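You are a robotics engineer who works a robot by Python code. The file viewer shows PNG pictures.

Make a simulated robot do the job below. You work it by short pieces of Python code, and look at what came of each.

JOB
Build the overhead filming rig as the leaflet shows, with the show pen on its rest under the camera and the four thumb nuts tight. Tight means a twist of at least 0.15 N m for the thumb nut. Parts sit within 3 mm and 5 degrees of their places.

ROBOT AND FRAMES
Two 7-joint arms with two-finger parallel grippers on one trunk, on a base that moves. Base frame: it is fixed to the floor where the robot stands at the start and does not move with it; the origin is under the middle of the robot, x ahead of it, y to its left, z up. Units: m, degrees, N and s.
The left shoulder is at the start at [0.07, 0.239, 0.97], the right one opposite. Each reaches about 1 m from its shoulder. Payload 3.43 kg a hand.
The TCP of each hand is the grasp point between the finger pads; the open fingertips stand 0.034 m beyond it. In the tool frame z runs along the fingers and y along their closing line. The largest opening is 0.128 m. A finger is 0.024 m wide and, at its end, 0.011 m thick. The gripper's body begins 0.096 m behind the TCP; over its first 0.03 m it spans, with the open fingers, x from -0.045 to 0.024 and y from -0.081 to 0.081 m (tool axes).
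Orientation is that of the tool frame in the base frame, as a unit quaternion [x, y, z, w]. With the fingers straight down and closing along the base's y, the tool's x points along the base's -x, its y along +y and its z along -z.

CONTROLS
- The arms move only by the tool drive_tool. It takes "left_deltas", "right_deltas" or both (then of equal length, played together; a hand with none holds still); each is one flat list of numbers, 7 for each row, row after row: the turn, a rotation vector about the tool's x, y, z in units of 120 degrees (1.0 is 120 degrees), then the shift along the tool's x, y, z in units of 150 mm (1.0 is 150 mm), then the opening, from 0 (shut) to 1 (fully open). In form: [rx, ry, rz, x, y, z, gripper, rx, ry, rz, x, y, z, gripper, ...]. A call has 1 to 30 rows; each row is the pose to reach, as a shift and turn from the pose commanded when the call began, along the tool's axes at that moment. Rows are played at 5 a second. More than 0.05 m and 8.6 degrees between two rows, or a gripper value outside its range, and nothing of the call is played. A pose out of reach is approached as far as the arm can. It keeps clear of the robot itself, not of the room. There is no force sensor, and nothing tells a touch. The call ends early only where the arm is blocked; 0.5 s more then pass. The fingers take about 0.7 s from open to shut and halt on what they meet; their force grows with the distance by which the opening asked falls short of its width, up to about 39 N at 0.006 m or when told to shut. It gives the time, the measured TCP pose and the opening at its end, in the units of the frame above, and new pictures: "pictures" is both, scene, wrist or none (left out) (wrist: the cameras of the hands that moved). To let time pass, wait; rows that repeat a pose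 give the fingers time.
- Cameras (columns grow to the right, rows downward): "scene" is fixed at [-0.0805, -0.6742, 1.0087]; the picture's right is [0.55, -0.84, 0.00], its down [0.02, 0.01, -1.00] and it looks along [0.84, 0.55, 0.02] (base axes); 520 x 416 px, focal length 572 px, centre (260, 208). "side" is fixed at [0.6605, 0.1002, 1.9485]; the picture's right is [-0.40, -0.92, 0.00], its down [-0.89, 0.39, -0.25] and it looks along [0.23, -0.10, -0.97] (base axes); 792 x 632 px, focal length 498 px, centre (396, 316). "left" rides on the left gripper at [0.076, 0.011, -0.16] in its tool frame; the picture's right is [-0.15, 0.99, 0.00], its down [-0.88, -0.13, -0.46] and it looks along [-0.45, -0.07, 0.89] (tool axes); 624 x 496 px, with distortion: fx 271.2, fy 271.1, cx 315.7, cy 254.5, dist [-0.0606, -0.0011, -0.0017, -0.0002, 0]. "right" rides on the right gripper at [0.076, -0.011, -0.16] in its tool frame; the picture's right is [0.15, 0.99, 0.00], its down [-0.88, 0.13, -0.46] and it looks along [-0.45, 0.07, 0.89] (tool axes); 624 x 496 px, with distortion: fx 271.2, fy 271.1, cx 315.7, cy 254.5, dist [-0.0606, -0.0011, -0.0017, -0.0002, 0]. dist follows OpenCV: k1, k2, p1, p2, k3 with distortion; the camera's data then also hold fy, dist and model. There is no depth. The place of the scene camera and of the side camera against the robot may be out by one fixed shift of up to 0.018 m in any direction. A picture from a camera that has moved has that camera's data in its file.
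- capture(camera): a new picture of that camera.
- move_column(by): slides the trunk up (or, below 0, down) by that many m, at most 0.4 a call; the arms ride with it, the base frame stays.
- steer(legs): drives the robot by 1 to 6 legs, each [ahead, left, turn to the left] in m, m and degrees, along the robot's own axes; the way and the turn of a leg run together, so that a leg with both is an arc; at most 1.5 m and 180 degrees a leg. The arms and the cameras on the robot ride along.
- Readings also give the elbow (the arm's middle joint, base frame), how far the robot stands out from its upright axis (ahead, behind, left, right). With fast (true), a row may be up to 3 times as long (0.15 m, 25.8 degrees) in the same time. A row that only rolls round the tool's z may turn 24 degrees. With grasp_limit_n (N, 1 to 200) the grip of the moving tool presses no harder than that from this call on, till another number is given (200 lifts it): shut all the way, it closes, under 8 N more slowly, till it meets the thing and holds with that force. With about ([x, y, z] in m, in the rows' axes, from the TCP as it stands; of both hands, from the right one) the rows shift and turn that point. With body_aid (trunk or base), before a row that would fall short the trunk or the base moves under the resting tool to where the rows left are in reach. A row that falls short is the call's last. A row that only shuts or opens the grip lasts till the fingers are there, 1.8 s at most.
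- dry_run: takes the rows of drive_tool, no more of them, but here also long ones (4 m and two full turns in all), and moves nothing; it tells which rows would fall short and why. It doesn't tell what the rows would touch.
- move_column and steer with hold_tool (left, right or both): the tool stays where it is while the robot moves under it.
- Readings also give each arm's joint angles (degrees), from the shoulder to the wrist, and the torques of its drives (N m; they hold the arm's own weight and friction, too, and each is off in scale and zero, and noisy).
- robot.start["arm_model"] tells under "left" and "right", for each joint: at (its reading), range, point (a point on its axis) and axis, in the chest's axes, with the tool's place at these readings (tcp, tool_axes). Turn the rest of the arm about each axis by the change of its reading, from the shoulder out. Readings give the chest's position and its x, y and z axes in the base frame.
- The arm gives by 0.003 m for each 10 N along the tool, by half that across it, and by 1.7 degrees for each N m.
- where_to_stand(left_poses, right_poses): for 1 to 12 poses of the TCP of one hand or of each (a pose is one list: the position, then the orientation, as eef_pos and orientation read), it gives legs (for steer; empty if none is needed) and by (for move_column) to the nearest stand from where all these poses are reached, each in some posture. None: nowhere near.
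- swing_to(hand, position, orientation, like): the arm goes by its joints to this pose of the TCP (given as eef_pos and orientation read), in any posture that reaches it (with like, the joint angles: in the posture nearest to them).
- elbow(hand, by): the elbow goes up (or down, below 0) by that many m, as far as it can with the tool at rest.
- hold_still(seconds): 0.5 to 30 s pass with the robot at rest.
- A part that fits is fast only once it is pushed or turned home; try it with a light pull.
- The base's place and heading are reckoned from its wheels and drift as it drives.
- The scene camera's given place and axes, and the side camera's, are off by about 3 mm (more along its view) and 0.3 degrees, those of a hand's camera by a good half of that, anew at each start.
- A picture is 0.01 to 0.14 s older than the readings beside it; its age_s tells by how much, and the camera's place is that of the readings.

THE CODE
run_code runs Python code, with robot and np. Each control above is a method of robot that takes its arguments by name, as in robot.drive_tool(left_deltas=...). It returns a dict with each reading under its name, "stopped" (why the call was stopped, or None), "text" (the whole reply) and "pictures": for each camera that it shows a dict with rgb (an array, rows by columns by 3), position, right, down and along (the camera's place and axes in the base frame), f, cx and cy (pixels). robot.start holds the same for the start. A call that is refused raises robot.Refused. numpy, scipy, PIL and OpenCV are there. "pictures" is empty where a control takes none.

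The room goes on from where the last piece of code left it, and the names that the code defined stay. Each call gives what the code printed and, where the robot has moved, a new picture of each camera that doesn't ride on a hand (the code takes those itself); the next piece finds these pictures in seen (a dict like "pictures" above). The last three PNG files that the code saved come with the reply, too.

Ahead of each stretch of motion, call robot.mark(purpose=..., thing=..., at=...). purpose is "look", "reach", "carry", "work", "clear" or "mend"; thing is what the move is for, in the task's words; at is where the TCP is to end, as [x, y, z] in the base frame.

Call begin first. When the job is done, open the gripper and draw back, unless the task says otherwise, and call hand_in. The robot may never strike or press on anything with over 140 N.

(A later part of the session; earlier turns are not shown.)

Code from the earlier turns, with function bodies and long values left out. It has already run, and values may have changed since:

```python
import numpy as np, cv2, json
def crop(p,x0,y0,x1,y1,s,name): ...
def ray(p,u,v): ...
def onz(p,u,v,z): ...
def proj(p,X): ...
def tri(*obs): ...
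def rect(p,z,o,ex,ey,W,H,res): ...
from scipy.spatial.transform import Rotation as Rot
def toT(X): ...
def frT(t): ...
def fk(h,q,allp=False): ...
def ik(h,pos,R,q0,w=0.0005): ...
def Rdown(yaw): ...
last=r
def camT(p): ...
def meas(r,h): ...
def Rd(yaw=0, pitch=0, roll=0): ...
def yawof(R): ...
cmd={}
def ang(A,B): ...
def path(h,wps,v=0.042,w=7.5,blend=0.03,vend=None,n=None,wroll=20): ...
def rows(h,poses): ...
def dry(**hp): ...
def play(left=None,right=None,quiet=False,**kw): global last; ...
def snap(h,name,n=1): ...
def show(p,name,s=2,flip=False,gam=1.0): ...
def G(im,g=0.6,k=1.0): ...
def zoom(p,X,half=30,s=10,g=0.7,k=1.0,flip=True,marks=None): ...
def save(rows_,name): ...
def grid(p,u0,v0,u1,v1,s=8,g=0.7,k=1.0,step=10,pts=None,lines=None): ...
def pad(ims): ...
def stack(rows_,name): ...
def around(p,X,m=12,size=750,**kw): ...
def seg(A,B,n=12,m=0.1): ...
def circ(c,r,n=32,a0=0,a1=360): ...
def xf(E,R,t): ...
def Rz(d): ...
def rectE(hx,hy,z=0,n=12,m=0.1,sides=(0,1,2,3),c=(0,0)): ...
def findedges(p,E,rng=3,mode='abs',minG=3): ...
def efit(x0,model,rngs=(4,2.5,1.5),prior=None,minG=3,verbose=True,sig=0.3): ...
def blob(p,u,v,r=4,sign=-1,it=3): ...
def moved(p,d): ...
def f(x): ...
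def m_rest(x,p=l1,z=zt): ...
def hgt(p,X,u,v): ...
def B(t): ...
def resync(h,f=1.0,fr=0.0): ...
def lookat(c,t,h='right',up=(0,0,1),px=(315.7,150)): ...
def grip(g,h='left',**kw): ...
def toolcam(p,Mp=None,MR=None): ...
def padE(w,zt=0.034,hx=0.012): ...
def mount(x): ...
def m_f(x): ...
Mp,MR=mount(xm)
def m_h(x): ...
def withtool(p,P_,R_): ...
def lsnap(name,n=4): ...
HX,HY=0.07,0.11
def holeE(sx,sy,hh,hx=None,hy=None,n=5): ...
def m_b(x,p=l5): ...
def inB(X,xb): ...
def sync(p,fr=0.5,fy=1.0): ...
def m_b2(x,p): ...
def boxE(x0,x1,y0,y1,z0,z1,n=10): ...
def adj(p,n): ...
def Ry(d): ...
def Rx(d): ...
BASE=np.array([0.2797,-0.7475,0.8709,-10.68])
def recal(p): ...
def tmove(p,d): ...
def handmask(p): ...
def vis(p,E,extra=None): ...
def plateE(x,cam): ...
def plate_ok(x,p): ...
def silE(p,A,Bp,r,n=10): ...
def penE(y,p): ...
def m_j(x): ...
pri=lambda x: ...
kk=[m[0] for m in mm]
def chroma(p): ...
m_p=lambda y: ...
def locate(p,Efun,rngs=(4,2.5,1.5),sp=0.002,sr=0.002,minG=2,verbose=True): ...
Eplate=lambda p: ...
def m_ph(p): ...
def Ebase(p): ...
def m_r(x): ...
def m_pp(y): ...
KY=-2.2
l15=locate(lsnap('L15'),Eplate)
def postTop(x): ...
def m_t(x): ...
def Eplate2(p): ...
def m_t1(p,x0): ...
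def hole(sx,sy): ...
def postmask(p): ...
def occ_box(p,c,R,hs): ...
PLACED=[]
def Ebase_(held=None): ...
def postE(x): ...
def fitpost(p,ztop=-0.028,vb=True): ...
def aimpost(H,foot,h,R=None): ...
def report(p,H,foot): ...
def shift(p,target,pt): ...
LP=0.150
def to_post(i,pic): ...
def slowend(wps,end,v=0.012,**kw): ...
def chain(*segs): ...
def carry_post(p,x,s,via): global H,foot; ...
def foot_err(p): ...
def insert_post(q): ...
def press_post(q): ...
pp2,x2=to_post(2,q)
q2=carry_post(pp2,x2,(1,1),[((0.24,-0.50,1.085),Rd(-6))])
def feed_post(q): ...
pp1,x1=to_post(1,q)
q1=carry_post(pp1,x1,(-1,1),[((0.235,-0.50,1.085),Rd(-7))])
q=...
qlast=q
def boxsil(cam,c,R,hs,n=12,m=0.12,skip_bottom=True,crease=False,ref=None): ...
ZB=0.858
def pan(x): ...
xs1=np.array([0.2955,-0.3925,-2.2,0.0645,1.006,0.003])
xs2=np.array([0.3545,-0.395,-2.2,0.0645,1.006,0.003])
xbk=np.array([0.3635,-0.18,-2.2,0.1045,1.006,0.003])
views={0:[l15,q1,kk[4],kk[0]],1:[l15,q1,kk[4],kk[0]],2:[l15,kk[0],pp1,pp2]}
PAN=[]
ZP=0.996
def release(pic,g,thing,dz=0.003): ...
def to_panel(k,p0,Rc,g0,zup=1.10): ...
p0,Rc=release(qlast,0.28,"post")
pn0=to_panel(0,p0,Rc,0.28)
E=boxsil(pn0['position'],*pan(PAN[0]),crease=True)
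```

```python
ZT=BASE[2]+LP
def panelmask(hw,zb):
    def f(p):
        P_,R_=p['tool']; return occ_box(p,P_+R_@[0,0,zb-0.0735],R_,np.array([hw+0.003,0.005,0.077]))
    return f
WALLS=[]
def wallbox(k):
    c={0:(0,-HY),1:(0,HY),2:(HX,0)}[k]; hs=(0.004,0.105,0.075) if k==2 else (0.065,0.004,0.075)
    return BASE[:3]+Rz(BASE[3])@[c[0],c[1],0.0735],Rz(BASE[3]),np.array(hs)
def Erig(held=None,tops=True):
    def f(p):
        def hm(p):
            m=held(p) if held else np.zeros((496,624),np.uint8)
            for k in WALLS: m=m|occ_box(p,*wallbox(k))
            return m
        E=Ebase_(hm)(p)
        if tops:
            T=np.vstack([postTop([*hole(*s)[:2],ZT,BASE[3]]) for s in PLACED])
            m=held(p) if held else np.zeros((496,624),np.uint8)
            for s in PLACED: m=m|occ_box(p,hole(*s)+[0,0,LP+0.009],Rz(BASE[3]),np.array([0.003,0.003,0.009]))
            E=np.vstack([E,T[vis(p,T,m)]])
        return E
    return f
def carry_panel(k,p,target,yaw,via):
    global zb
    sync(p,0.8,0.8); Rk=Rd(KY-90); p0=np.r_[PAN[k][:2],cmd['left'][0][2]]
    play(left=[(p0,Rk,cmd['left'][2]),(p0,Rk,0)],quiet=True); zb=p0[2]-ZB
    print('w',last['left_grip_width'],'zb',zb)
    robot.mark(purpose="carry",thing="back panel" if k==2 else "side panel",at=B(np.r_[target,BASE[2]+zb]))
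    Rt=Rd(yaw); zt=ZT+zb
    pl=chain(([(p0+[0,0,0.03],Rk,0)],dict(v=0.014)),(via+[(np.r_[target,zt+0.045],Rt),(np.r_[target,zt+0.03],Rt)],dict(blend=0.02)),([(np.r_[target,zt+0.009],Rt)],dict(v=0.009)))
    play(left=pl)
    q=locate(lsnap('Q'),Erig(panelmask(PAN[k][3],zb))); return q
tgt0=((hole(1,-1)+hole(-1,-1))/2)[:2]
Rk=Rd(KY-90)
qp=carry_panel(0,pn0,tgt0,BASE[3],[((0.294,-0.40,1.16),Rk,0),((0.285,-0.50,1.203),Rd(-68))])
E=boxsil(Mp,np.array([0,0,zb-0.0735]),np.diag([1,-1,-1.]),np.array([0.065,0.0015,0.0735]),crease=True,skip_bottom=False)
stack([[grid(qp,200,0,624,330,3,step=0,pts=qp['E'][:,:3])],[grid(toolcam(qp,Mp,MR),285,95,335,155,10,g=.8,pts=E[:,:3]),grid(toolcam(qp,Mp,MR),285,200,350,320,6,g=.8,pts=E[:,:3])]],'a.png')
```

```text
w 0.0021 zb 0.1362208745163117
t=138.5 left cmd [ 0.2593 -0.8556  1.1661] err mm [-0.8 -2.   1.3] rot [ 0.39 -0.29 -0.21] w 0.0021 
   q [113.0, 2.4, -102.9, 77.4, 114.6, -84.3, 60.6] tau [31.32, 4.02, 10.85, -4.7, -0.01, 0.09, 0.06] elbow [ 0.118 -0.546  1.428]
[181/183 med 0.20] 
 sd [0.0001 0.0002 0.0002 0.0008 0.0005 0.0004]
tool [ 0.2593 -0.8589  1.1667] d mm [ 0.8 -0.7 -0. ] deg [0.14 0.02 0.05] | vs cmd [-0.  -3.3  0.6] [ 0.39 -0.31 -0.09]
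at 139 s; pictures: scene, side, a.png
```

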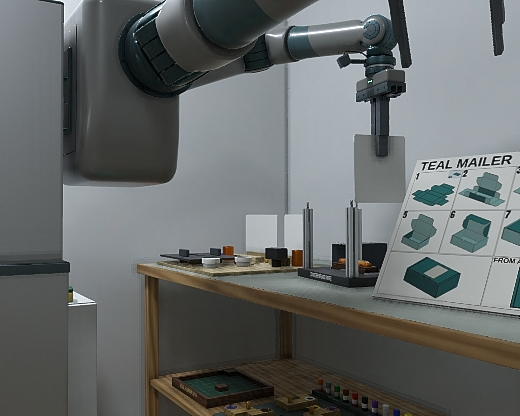

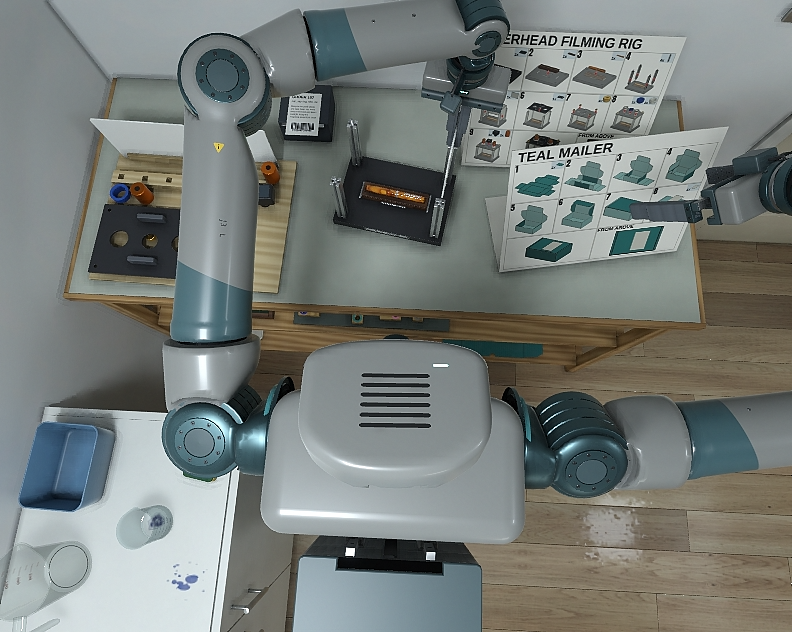

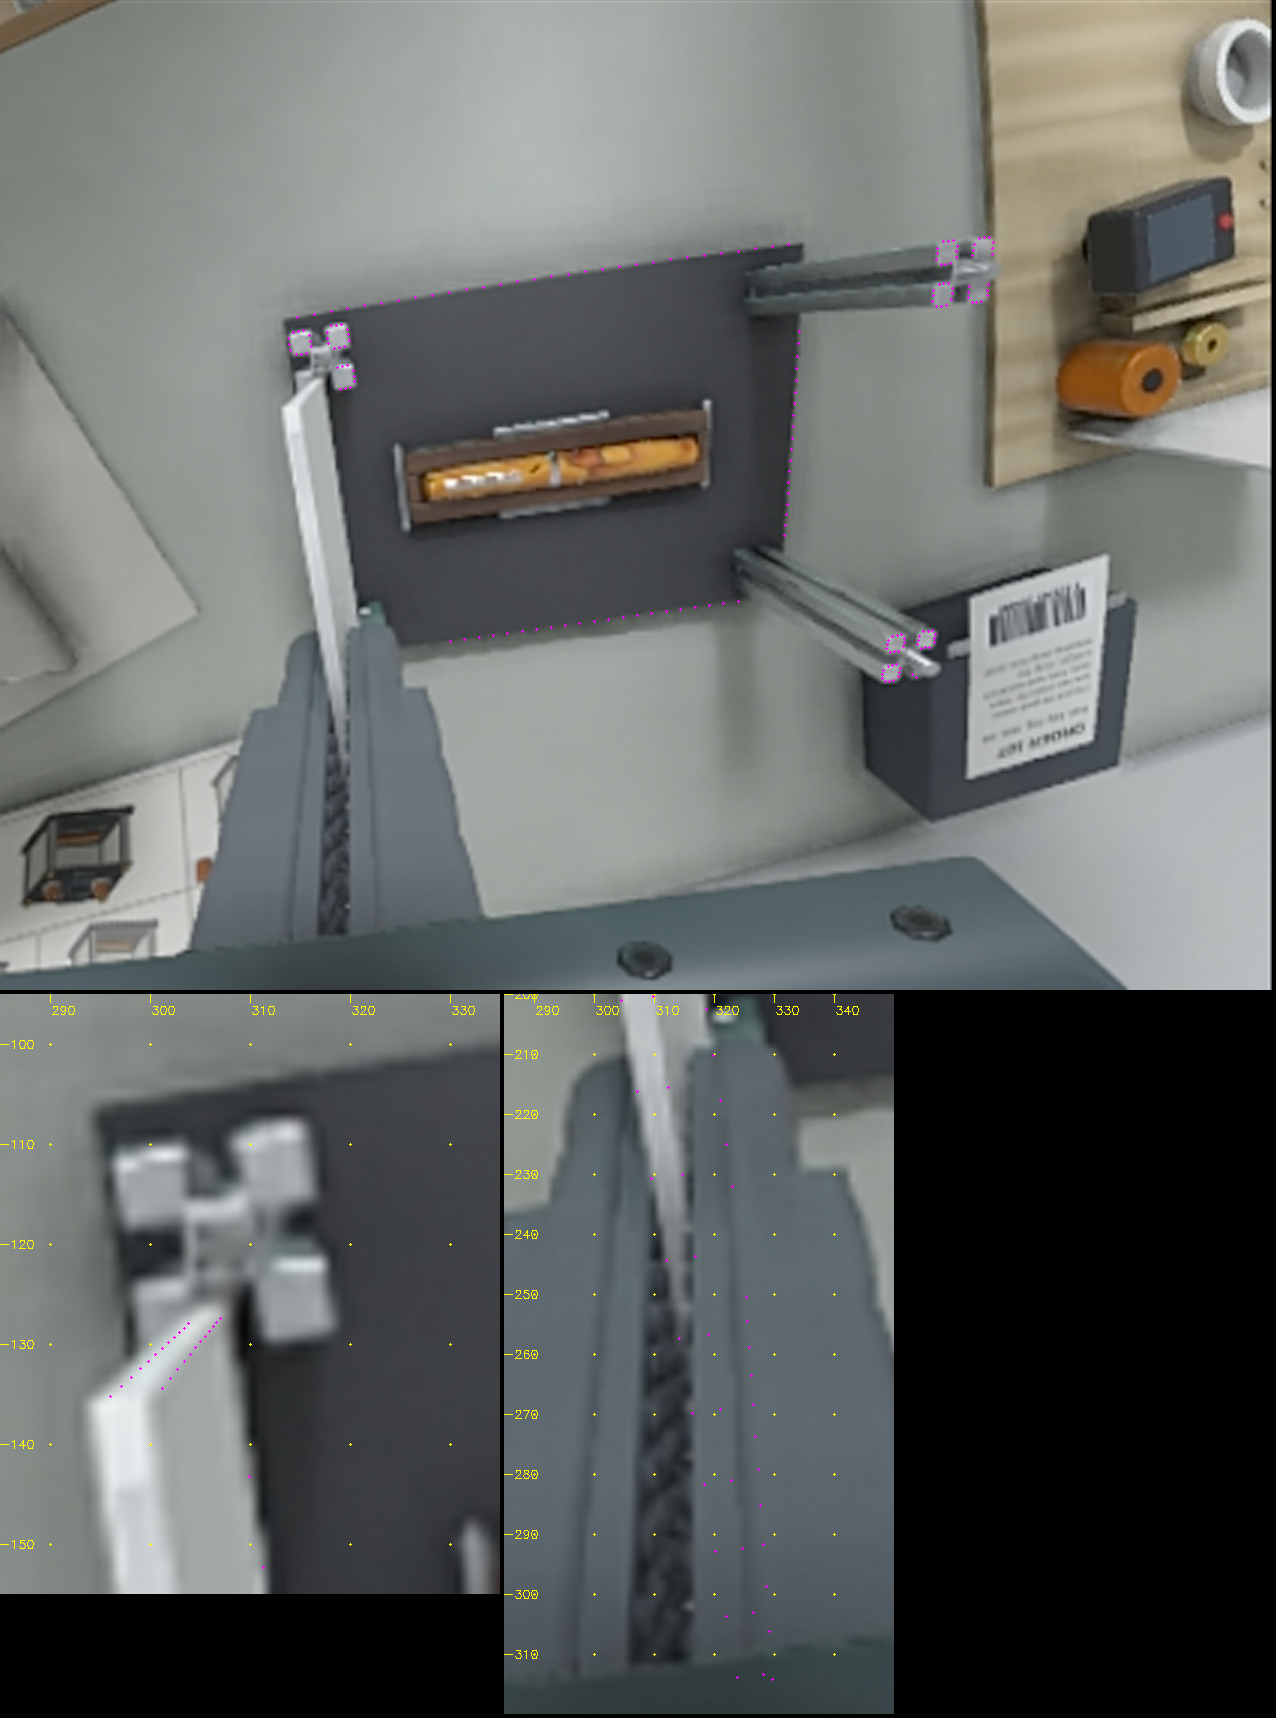

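```python
def panelE(x,hw,zb):
    # x: shift x, shift y (at the grip), yaw, tilt about x, tilt about y
    t=0.0015; zt=zb-0.147
    E=np.vstack([seg((hw-0.008,-t,zt),(0.02,-t,zt),12,0),seg((hw-0.008,t,zb),(-0.01,t,zb),14,0),seg((hw,-t,zt+0.01),(hw,-t,zt+0.08),8,0),seg((hw,t,zt+0.01),(hw,t,zt+0.08),6,0)])
    return xf(E,Rz(x[2])@Rx(x[3])@Ry(x[4]),np.array([x[0],x[1],0]))
def fitpanel(p,hw,zb):
    q=toolcam(p,Mp,MR); ok=vis(q,panelE(np.zeros(5),hw,zb))
    x=efit(np.zeros(5),lambda x:[(q,panelE(x,hw,zb)[ok])],rngs=(1.5,1.2),prior=lambda x:[x[0]/0.001,x[1]/0.0003,x[2]/0.3,x[3]/0.3,x[4]/0.3]);print('panel in hand',x); return x
def panel_state(p,x,zb,target,yaw):
    P_,R_=p['tool']; Rp=R_@Rz(x[2])@Rx(x[3])@Ry(x[4]); b=P_+R_@[x[0],x[1],0]+Rp@[0,0,zb]
    e=b-np.r_[target,ZT]; rv=Rot.from_matrix(Rp@Rd(yaw).T).as_rotvec()
    print('bottom-slot mm (rig axes)',(Rz(-BASE[3])@e*1000).round(2),'turn',np.degrees(rv).round(2)); return e,rv
def panel_cmd(p,x,zb,target,yaw,fr=0.8,fp=1.0):
    """commanded pose that puts the panel's bottom at the slots' mouth, upright"""
    e,rv=panel_state(p,x,zb,target,yaw); dR=Rot.from_rotvec(-fr*rv).as_matrix(); R_=p['tool'][1]
    arm=R_@[0,0,zb]; return cmd['left'][0]-e*[fp,fp,1]-(dR@arm-arm), dR@cmd['left'][1]
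xin=fitpanel(qp,0.065,zb)
Pt,Rt=panel_cmd(qp,xin,zb,tgt0,BASE[3],fp=0.9)
play(left=[(Pt+[0,0,h],Rt,0) for h in(0.008,0.005,0.003)])
q=locate(lsnap('Q',3),Erig(panelmask(0.065,zb)));e,rv=panel_state(q,xin,zb,tgt0,BASE[3])
stack([[grid(q,285,95,335,155,12,g=.8)]],'a.png')
```

```text
[37/37 med 0.11] 
 sd [0.0001 0.0001 0.1555 0.0455 0.1455]
panel in hand [ 0.0004 -0.      0.0624 -0.0723  0.1898]
bottom-slot mm (rig axes) [ 0.24 -2.04  9.6 ] turn [ 0.49 -0.14 -0.16]
t=139.6 left cmd [ 0.2597 -0.8528  1.1595] err mm [-0.4 -2.4  1.1] rot [ 0.26 -0.01 -0.22] w 0.0021 
   q [112.3, 2.9, -103.0, 77.8, 114.3, -83.8, 60.6] tau [30.36, 2.64, 10.82, -4.56, -0.19, 0.19, 0.17] elbow [ 0.121 -0.546  1.421]
[176/177 med 0.21] 
 sd [0.0001 0.0002 0.0002 0.0008 0.0006 0.0004]
tool [ 0.2601 -0.8563  1.1603] d mm [ 1.6 -1.  -0.2] deg [ 0.14 -0.03 -0.11] | vs cmd [ 0.4 -3.5  0.8] [ 0.43 -0.14 -0.22]
bottom-slot mm (rig axes) [ 0.07 -0.31  3.16] turn [ 0.14  0.15 -0.16]
at 140 s; pictures: scene, side, a.png
```

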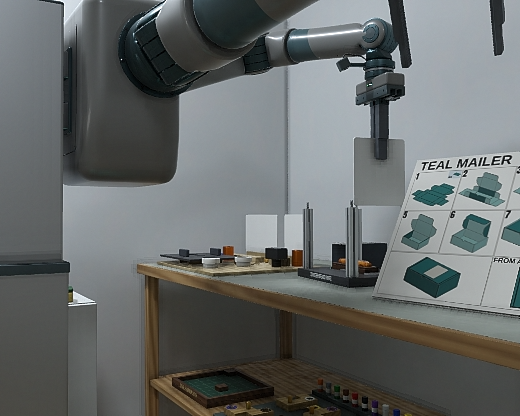

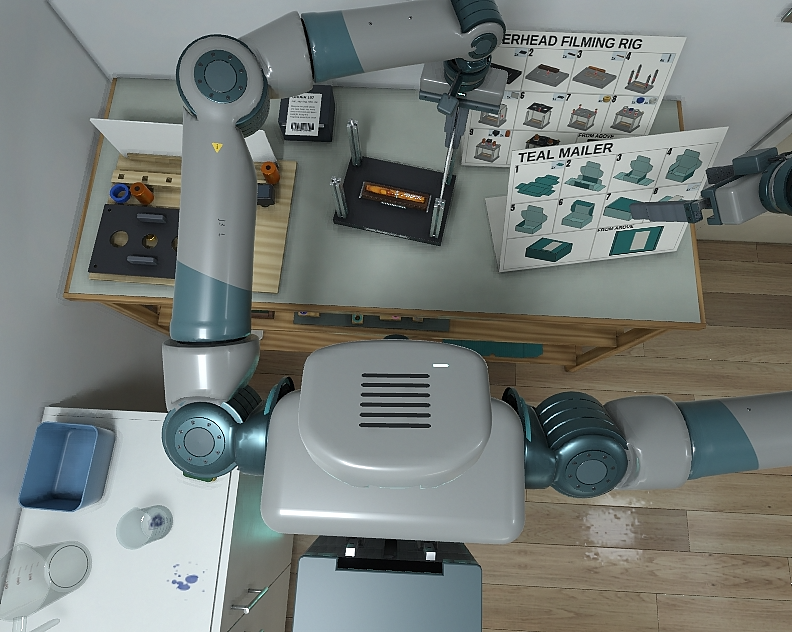

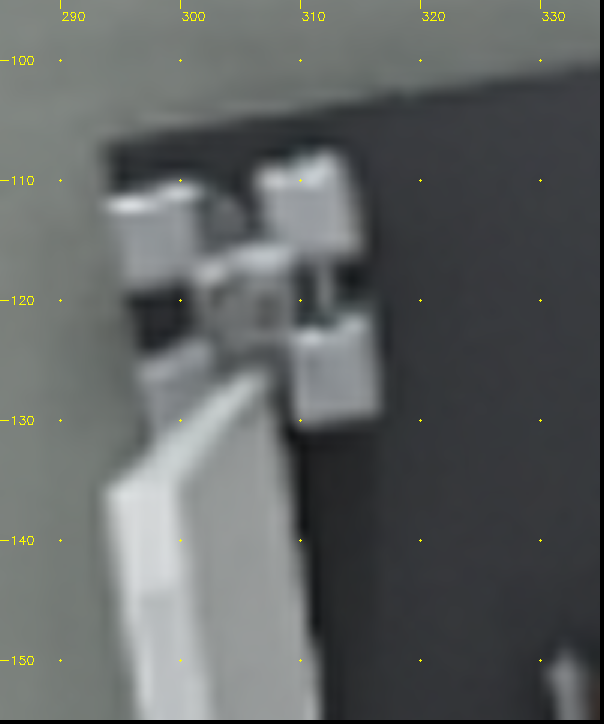

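```python
def slide_panel(q,xin,zb,tgt,yaw,hw):
    Pt,Rt=panel_cmd(q,xin,zb,tgt,yaw,fr=0.5,fp=0.8)
    play(left=[(Pt+[0,0,h],Rt,0) for h in(0.001,-0.002,-0.005,-0.008,-0.011)],quiet=True)
    q=locate(lsnap('Q',3),Erig(panelmask(hw,zb)),verbose=False);e,rv=panel_state(q,xin,zb,tgt,yaw)
    if e[2]>-0.008: print('not in'); return q,False
    for zt in(-0.08,-0.146):
        Pt=cmd['left'][0]-e*[0.6,0.6,1]
        play(left=path('left',[(Pt+[0,0,zt],Rt)],v=0.014))
        q=locate(lsnap('Q',3),Erig(panelmask(hw,zb)),verbose=False);e,rv=panel_state(q,xin,zb,tgt,yaw)
        if e[2]>zt+0.004: print('stuck'); return q,False
    Pt=cmd['left'][0]-e*[0,0,1]
    robot.mark(purpose="work",thing="panel",at=B(Pt+[0,0,-0.15]))
    play(left=[(Pt+[0,0,h],Rt,0) for h in(-0.149,-0.152,-0.1545)])
    q=locate(lsnap('Q',3),Erig(panelmask(hw,zb)),verbose=False,sp=0.003);e,rv=panel_state(q,xin,zb,tgt,yaw)
    return q,abs(e[2]+0.15)<0.002
q,ok=slide_panel(q,xin,zb,tgt0,BASE[3],0.065);print(ok); xi2=fitpanel(q,0.065,zb)
stack([[grid(q,200,40,624,330,3,step=0,pts=q['E'][:,:3])]],'a.png')
```

```text
bottom-slot mm (rig axes) [ 0.07 -0.31  3.16] turn [ 0.14  0.15 -0.16]
tool [ 0.2598 -0.8541  1.146 ] d mm [ 0.5 -0.4  0.2] deg [ 0.19  0.02 -0.04] | vs cmd [ 0.3 -1.7  0.6] [ 0.18 -0.38 -0.22]
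bottom-slot mm (rig axes) [  0.28   1.15 -11.17] turn [-0.18 -0.17 -0.08]
t=143.1 left cmd [ 0.2592 -0.853   1.0765] err mm [-0.8 -1.8  1.9] rot [ 0.27 -0.3  -0.16] w 0.0021 
   q [106.8, 3.1, -107.2, 81.7, 109.1, -76.5, 63.4] tau [30.91, 1.66, 11.1, -3.63, -0.1, 0.18, 0.14] elbow [ 0.132 -0.54   1.382]
tool [ 0.2594 -0.8552  1.0773] d mm [ 0.8 -0.6 -0.8] deg [ 0.11  0.05 -0.07] | vs cmd [ 0.2 -2.2  0.7] [ 0.28 -0.42 -0.27]
bottom-slot mm (rig axes) [  0.11   0.24 -79.86] turn [-0.08 -0.21 -0.13]
t=144.9 left cmd [ 0.2591 -0.8532  1.0104] err mm [ 0.7 -1.2  1.8] rot [ 0.27 -0.3  -0.16] w 0.0021 
   q [102.1, 2.5, -110.3, 82.1, 105.0, -72.1, 64.7] tau [30.47, 2.54, 10.29, -3.55, -0.3, 0.09, 0.1] elbow [ 0.141 -0.546  1.344]
tool [ 0.2595 -0.8547  1.0124] d mm [ 0.5 -0.1  0.5] deg [ 0.07  0.01 -0.05] | vs cmd [ 0.3 -1.5  2. ] [ 0.2  -0.35 -0.3 ]
bottom-slot mm (rig axes) [  -0.07    0.56 -144.77] turn [-0.16 -0.13 -0.16]
t=145.7 left cmd [ 0.2591 -0.8532  1.0007] err mm [ 1.1 -2.6  6.1] rot [ 0.24 -0.07 -0.16] w 0.0021 
   q [101.4, 2.3, -110.4, 81.4, 104.7, -72.1, 64.4] tau [25.53, -1.22, 8.16, -1.69, 0.13, 0.07, 0.15] elbow [ 0.137 -0.548  1.338]
tool [ 0.2604 -0.8551  1.0071] d mm [0.4 0.2 0.5] deg [ 0.04  0.05 -0.04] | vs cmd [ 1.2 -1.9  6.4] [ 0.24 -0.19 -0.28]
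bottom-slot mm (rig axes) [   0.51    0.4  -150.06] turn [-0.12  0.02 -0.14]
True
[33/37 med 0.19] 
 sd [0.0001 0.0001 0.174  0.0515 0.172 ]
panel in hand [ 0.0004 -0.0001  0.0092 -0.0199  0.149 ]
at 146 s; pictures: scene, side, a.png
```

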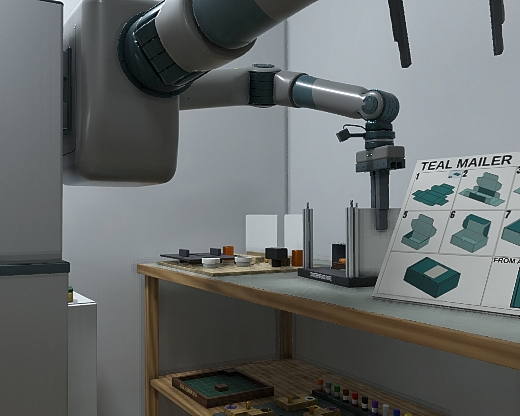

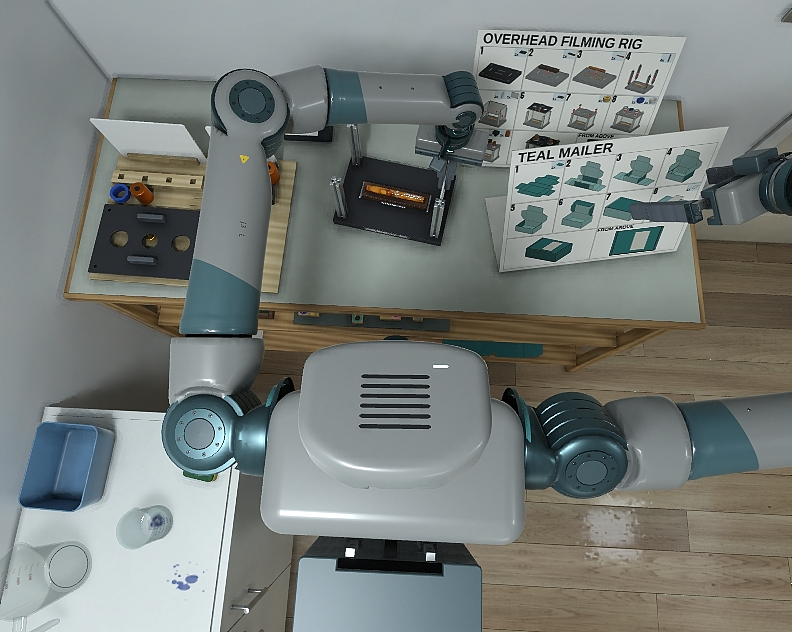

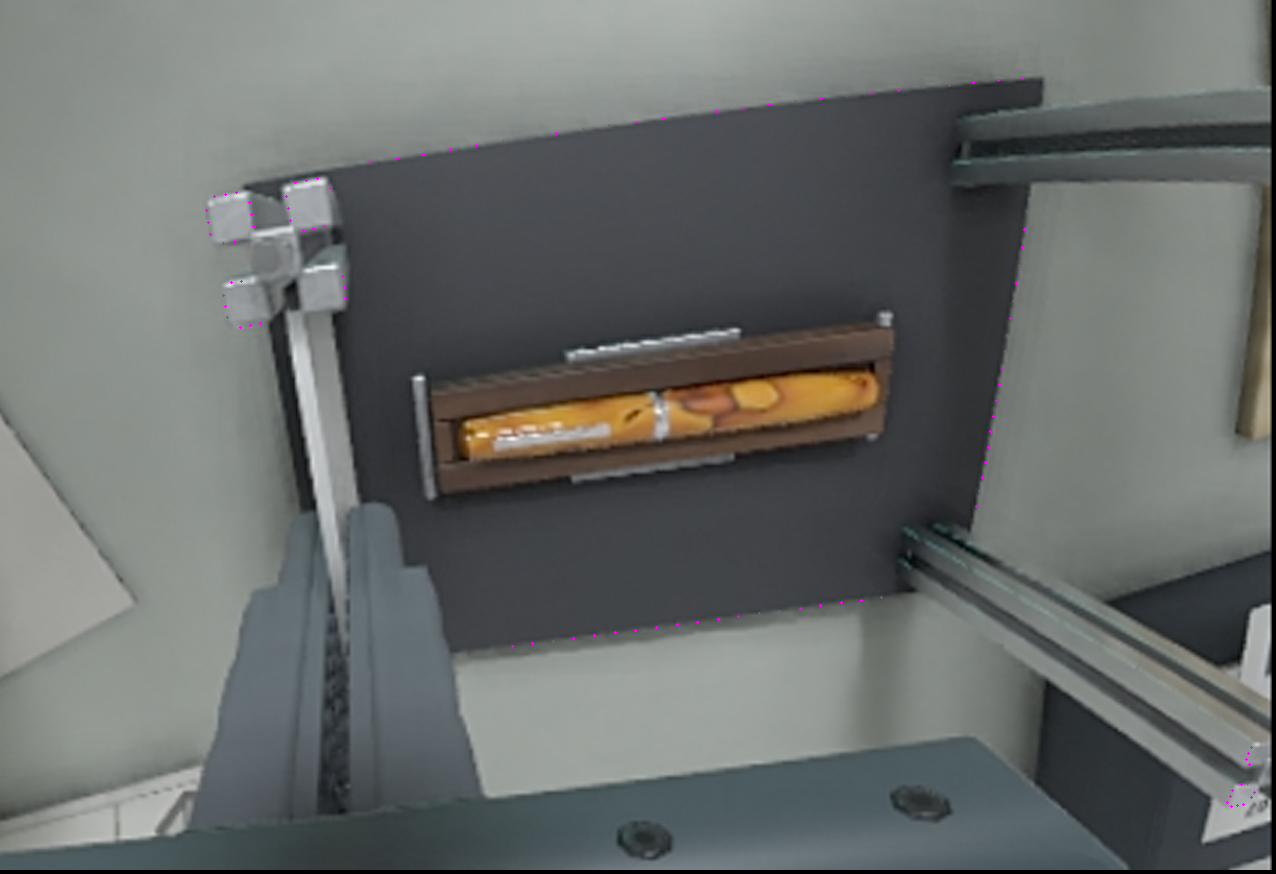

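```python
p0,Rt,_=cmd['left']; p0=p0.copy()
play(left=[(p0+[0,0,h],Rt,0) for h in(-0.002,-0.004,-0.004,0.002,0.0075)])
q=locate(lsnap('Q',3),Erig(panelmask(0.065,zb)),verbose=False,sp=0.003);e,rv=panel_state(q,xin,zb,tgt0,BASE[3])
```

```text
t=147.3 left cmd [ 0.2591 -0.8532  1.0082] err mm [ 0.8 -0.9  2.2] rot [ 0.06 -0.44 -0.26] w 0.0021 
   q [102.0, 2.4, -110.8, 82.0, 105.1, -71.5, 64.6] tau [31.65, 1.7, 11.31, -4.14, -0.01, 0.2, 0.08] elbow [ 0.139 -0.546  1.342]
tool [ 0.2598 -0.8549  1.0094] d mm [ 0.2 -0.8 -0. ] deg [-0.01  0.04  0.1 ] | vs cmd [ 0.7 -1.8  1.3] [ 0.15 -0.42 -0.31]
bottom-slot mm (rig axes) [   0.52    0.29 -147.7 ] turn [-0.21 -0.21 -0.17]
at 147 s; pictures: scene, side
```

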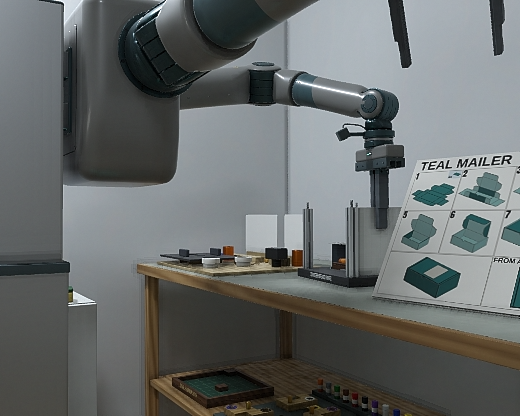

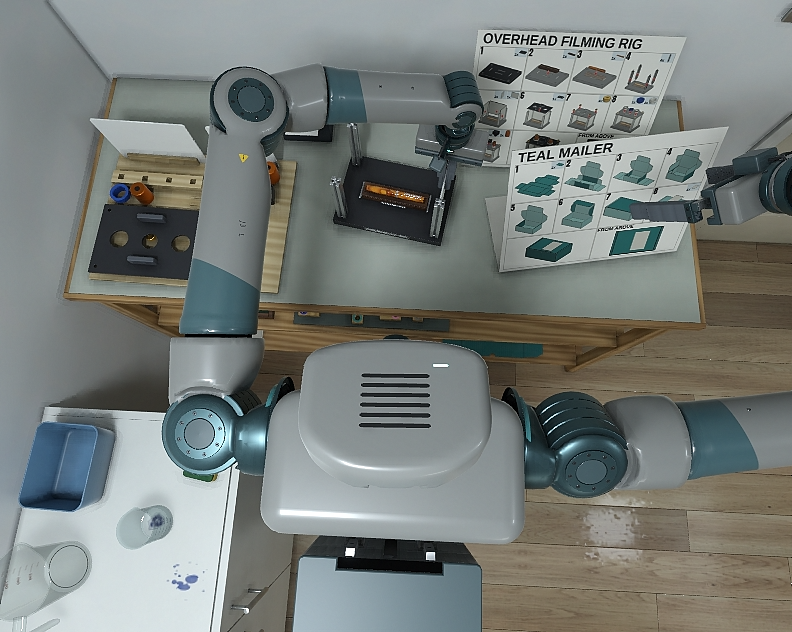

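```python
p0=cmd['left'][0].copy()
play(left=[(p0+[0,0,-0.002],Rt,0),(p0+[0,0,-0.003],Rt,0)],quiet=True)
q=locate(lsnap('Q',3),Erig(panelmask(0.065,zb)),verbose=False,sp=0.003);e,rv=panel_state(q,xin,zb,tgt0,BASE[3])
WALLS.append(0)
p0,Rc=release(q,0.21,"side panel",dz=0.0)
pn1=to_panel(1,p0,Rc,0.21)
E=boxsil(pn1['position'],*pan(PAN[1]),crease=True)
stack([[grid(pn1,60,0,560,330,2,step=0,pts=np.vstack([pn1['E'][:,:3]])),grid(pn1,280,100,350,320,4,g=1,pts=E[:,:3])]],'a.png')
```

```text
tool [ 0.2603 -0.855   1.0072] d mm [ 0.1 -0.9  1.7] deg [ 0.05  0.05 -0.05] | vs cmd [ 1.1 -1.8  2.1] [ 0.16 -0.29 -0.3 ]
bottom-slot mm (rig axes) [   0.66    0.33 -149.89] turn [-0.2  -0.07 -0.16]
t=153.9 left cmd [ 0.355 -0.396  0.996] err mm [-0.8  2.2 -2.8] rot [ 0.1  -0.06  0.09] w 0.0261 
   q [95.8, 44.6, -106.3, 76.1, 96.9, -79.0, -61.6] tau [30.15, -3.68, 11.57, -1.91, -0.21, 0.14, 0.17] elbow [ 0.045 -0.256  1.293]
[28/29 med 0.13] 
 sd [0.0004 0.0004 0.0007 0.0016 0.0016 0.0012]
tool [ 0.3525 -0.394   0.9939] d mm [-1.5  0.1  0.5] deg [ 0.04 -0.   -0.03] | vs cmd [-2.5  2.  -2.1] [ 0.01 -0.04  0.12]
at 154 s; pictures: scene, side, a.png
```

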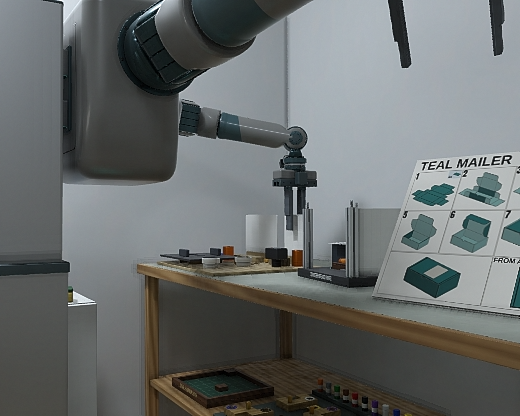

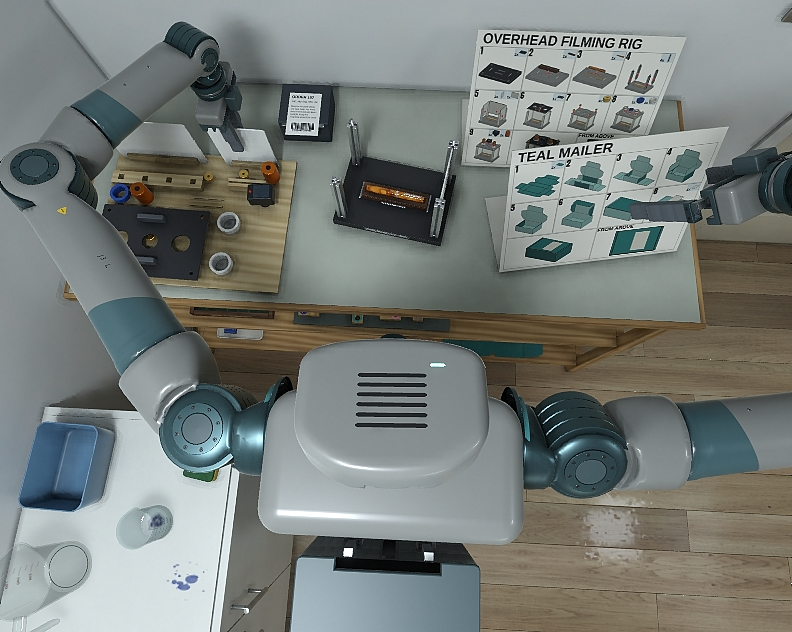

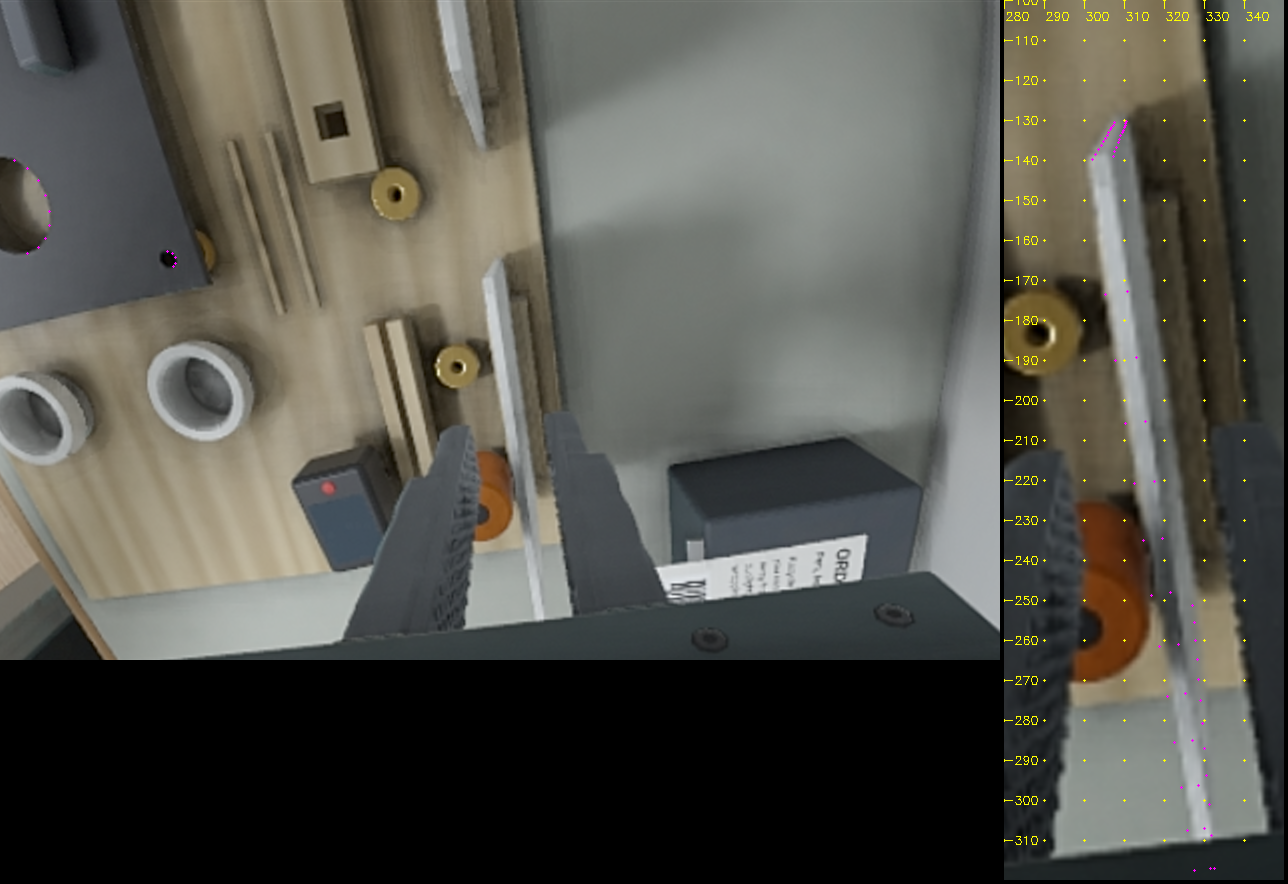

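```python
def slide_panel(q,xin,zb,tgt,yaw,hw,name):
    Pt,Rt=panel_cmd(q,xin,zb,tgt,yaw,fr=0.5,fp=0.8)
    play(left=[(Pt+[0,0,h],Rt,0) for h in(0.001,-0.002,-0.005,-0.008,-0.011)],quiet=True)
    q=locate(lsnap('Q',3),Erig(panelmask(hw,zb)),verbose=False);e,rv=panel_state(q,xin,zb,tgt,yaw)
    if e[2]>-0.008: print('not in'); return q,False
    Pt=cmd['left'][0]-e*[0.6,0.6,1]
    play(left=path('left',[(Pt+[0,0,-0.09],Rt)],v=0.016))
    q=locate(lsnap('Q',3),Erig(panelmask(hw,zb)),verbose=False);e,rv=panel_state(q,xin,zb,tgt,yaw)
    if e[2]>-0.085: print('stuck'); return q,False
    Pt=cmd['left'][0]-e*[0.6,0.6,1]
    play(left=path('left',[(Pt+[0,0,-0.145],Rt)],v=0.016)[:-1]+[(Pt+[0,0,h],Rt,0) for h in(-0.147,-0.151,-0.154)])
    q=locate(lsnap('Q',3),Erig(panelmask(hw,zb)),verbose=False,sp=0.003);e,rv=panel_state(q,xin,zb,tgt,yaw)
    return q,abs(e[2]+0.15)<0.002
def align_panel(qp,hw,tgt,yaw):
    xin=fitpanel(qp,hw,zb)
    Pt,Rt=panel_cmd(qp,xin,zb,tgt,yaw,fp=0.9)
    play(left=[(Pt+[0,0,h],Rt,0) for h in(0.008,0.005,0.003)],quiet=True)
    q=locate(lsnap('Q',3),Erig(panelmask(hw,zb)));e,rv=panel_state(q,xin,zb,tgt,yaw)
    return q,xin,e
tgt1=((hole(1,1)+hole(-1,1))/2)[:2]
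PAN[1][1]=-0.3953
qp=carry_panel(1,pn1,tgt1,BASE[3],[((0.353,-0.40,1.16),Rk,0),((0.335,-0.49,1.203),Rd(-62))])
q,xin,e=align_panel(qp,0.065,tgt1,BASE[3])
stack([[grid(q,0,0,460,330,2,step=0,pts=q['E'][:,:3]),grid(q,285,95,335,155,10,g=.8)]],'a.png')
```

```text
w 0.0023 zb 0.1359354568278941
t=159.8 left cmd [ 0.3001 -0.6394  1.1658] err mm [-0.4 -1.3  1.2] rot [-0.16  0.33 -0.1 ] w 0.0023 
   q [115.1, 25.7, -108.7, 86.9, 113.2, -84.5, 46.0] tau [29.9, -2.07, 11.07, -4.47, -0.23, 0.12, 0.1] elbow [ 0.088 -0.373  1.424]
[176/180 med 0.19] 
 sd [0.0001 0.0002 0.0002 0.0008 0.0006 0.0004]
tool [ 0.3006 -0.6417  1.1672] d mm [ 1.3 -0.6  0.9] deg [ 0.06  0.08 -0.01] | vs cmd [ 0.5 -2.3  1.4] [-0.12  0.33  0.14]
[37/37 med 0.10] 
 sd [0.0001 0.0001 0.1581 0.0465 0.141 ]
panel in hand [ 0.     -0.      0.0174 -0.0842  0.2712]
bottom-slot mm (rig axes) [-0.4  -2.4  10.41] turn [0.02 0.58 0.12]
[175/182 med 0.19] 
 sd [0.0001 0.0002 0.0002 0.0008 0.0006 0.0004]
tool [ 0.3014 -0.6407  1.1599] d mm [ 1.9 -0.6  2.1] deg [-0.02  0.03  0.01] | vs cmd [ 1.6 -3.3  1.5] [0.15 0.15 0.21]
bottom-slot mm (rig axes) [ 1.52 -0.36  3.05] turn [ 0.27 -0.06  0.1 ]
at 161 s; pictures: scene, side, a.png
```

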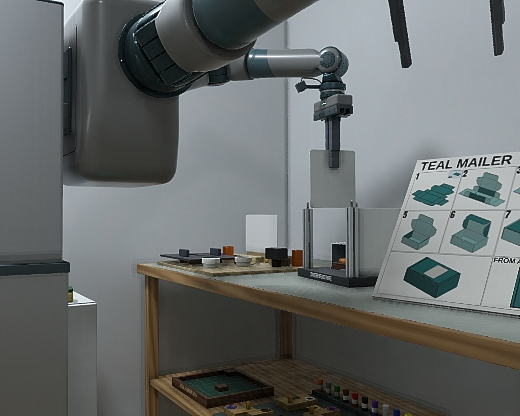

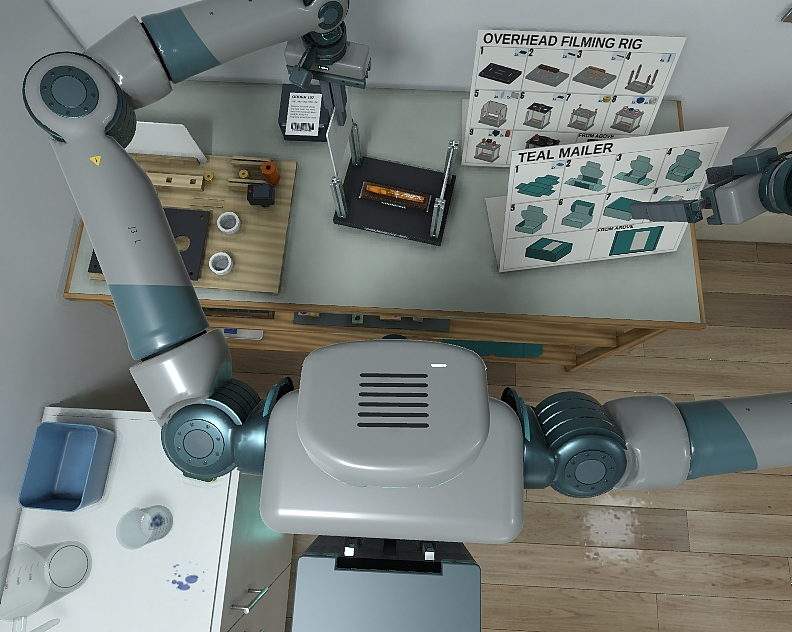

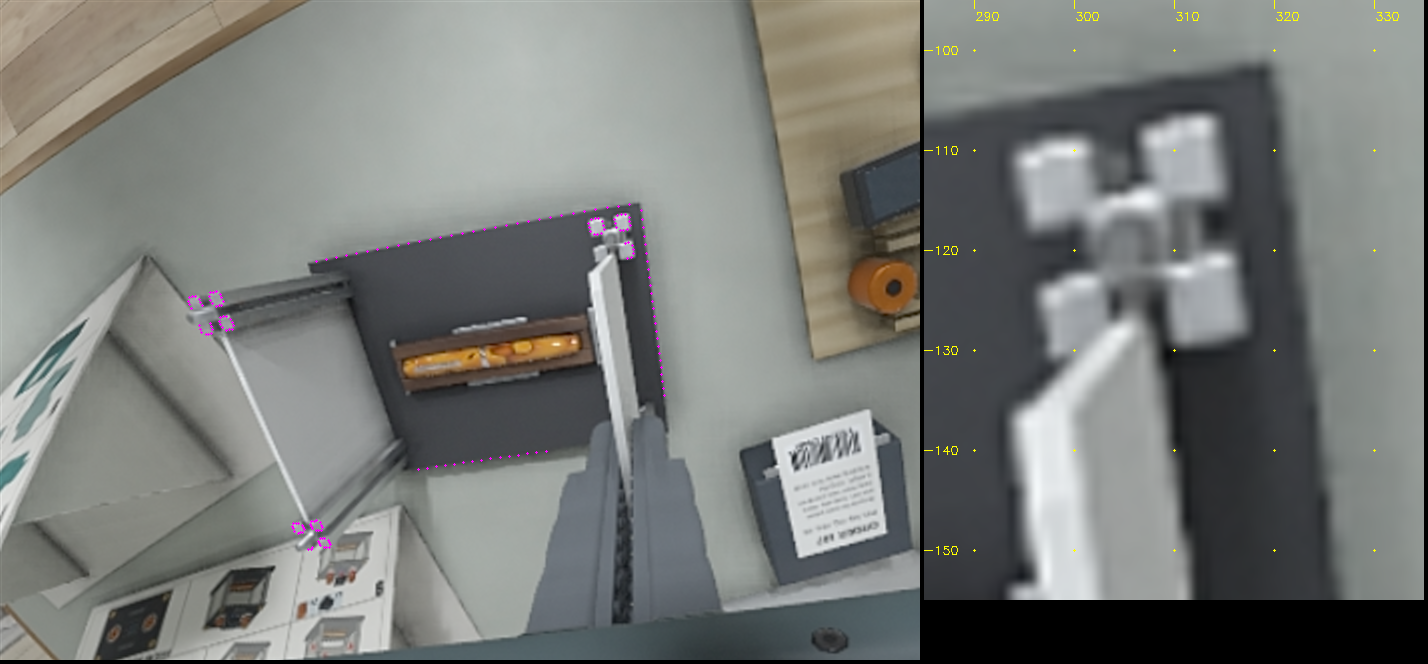

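```python
q,ok=slide_panel(q,xin,zb,tgt1,BASE[3],0.065,"side panel");print(ok)
stack([[grid(q,0,0,460,330,2,step=0,pts=q['E'][:,:3])]],'a.png')
```

```text
bottom-slot mm (rig axes) [ 1.52 -0.36  3.05] turn [ 0.27 -0.06  0.1 ]
tool [ 0.3002 -0.6393  1.1458] d mm [1.  0.2 0.8] deg [ 0.07  0.03 -0.08] | vs cmd [ 1.5 -2.9  1.4] [0.23 0.11 0.3 ]
bottom-slot mm (rig axes) [  0.16   0.58 -11.08] turn [ 0.21 -0.07  0.14]
t=164.2 left cmd [ 0.2985 -0.6368  1.0655] err mm [ 1.1 -3.4  0.5] rot [ 0.21 -0.02  0.19] w 0.0023 
   q [107.8, 26.6, -111.8, 91.2, 105.6, -76.3, 49.5] tau [30.14, -2.22, 11.87, -3.26, -0.18, 0.11, 0.03] elbow [ 0.101 -0.37   1.377]
tool [ 0.2994 -0.6398  1.0665] d mm [ 0.5 -0.   1. ] deg [-0.02 -0.07  0.11] | vs cmd [ 0.9 -3.   1.1] [0.18 0.06 0.28]
bottom-slot mm (rig axes) [ -0.44  -0.07 -90.33] turn [ 0.16 -0.12  0.12]
t=166.0 left cmd [ 0.2988 -0.6368  1.0018] err mm [ 0.4 -2.7  5.9] rot [0.31 0.11 0.19] w 0.0023 
   q [103.2, 25.9, -114.5, 90.9, 101.9, -71.3, 50.2] tau [25.15, -3.62, 7.6, -1.85, 0.1, 0.25, 0.12] elbow [ 0.109 -0.373  1.343]
tool [ 0.3006 -0.6398  1.0077] d mm [ 1.  -0.9  0.1] deg [-0.03 -0.04  0.04] | vs cmd [ 1.8 -3.   5.9] [0.23 0.1  0.21]
bottom-slot mm (rig axes) [   0.68    0.24 -149.16] turn [ 0.21 -0.08  0.05]
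True
at 166 s; pictures: scene, side, a.png
```

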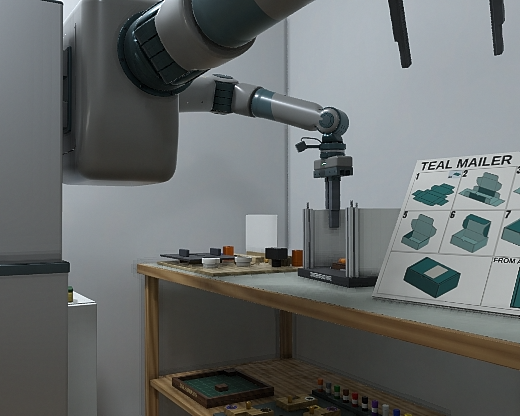

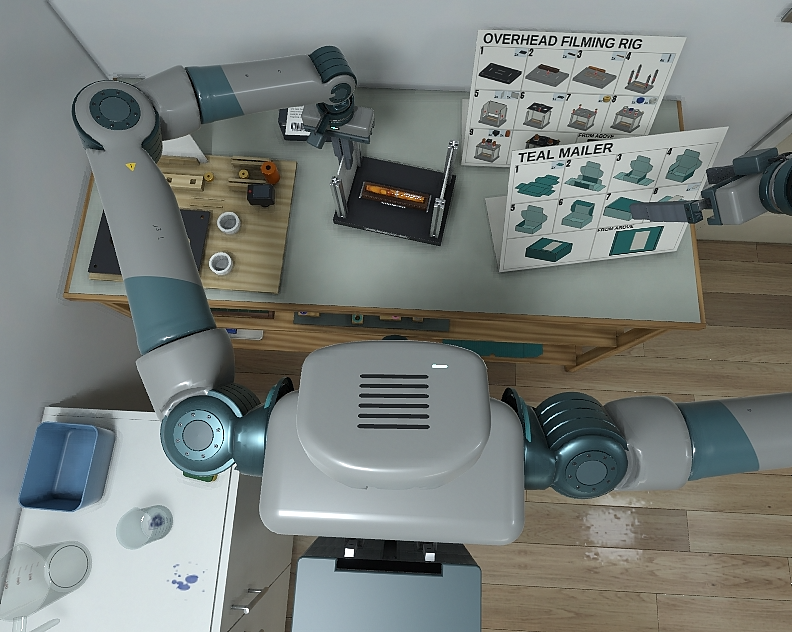

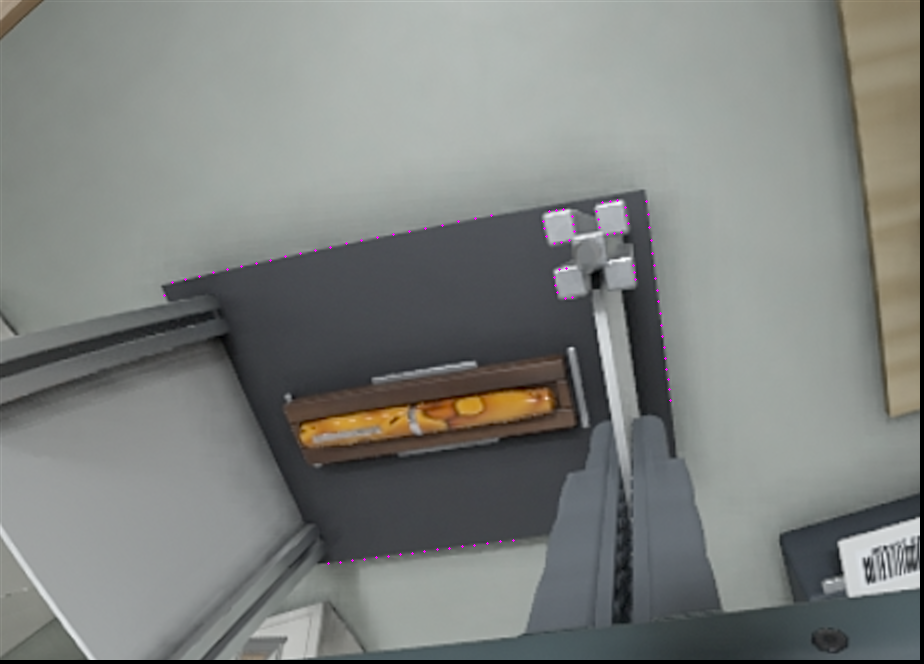

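```python
def release(pic,g,thing,dz=0.0,g0=None):
    """dz: how far the commanded pose lies from the real one (pressing: below 0); unloads first, then opens"""
    sync(pic,0.5,0.7); p0,Rc,gc=cmd['left']; p0=p0.copy(); cmd['left'][0]=p0+[0,0,dz]
    robot.mark(purpose="clear",thing=thing,at=B((p0[0],p0[1],p0[2]+0.1)))
    play(left=([(p0,Rc,gc)] if abs(dz)>0.001 else [])+[(p0,Rc,g)],quiet=True); return p0,Rc
WALLS.append(1)
p0,Rc=release(q,0.21,"side panel",dz=-0.0047)
dry(left=path('left',[(np.r_[PAN[2][:2],1.1],Rk),(np.r_[PAN[2][:2],0.996],Rk),(np.r_[PAN[2][:2],1.17],Rk),((0.35,-0.4,1.203),Rk),((0.3485,-0.7605,1.203),Rd(BASE[3]-90))],v=0.1))
pn2=to_panel(2,p0,Rc,0.21)
E=boxsil(pn2['position'],*pan(PAN[2]),crease=True)
stack([[grid(pn2,60,0,560,330,2,step=0,pts=np.vstack([pn2['E'][:,:3]])),grid(pn2,270,40,350,320,4,g=1,pts=E[:,:3])]],'a.png')
```

```text
every row is in reach
t=171.5 left cmd [ 0.3646 -0.1809  0.996 ] err mm [-0.2  1.4 -1.1] rot [-0.1   0.06 -0.16] w 0.0263 
   q [93.5, 48.1, -107.0, 44.8, 102.1, -81.5, -96.7] tau [28.79, -2.41, 7.73, -2.39, -0.27, 0.25, 0.18] elbow [ 0.029 -0.232  1.277]
[72/76 med 0.18] 
 sd [0.0002 0.0003 0.0004 0.0012 0.0012 0.0009]
tool [ 0.3642 -0.1787  0.9934] d mm [-0.3 -0.2 -0.9] deg [ 0.11 -0.01  0.09] | vs cmd [-0.4  2.1 -2.6] [-0.2   0.19 -0.16]
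at 171 s; pictures: scene, side, a.png
```

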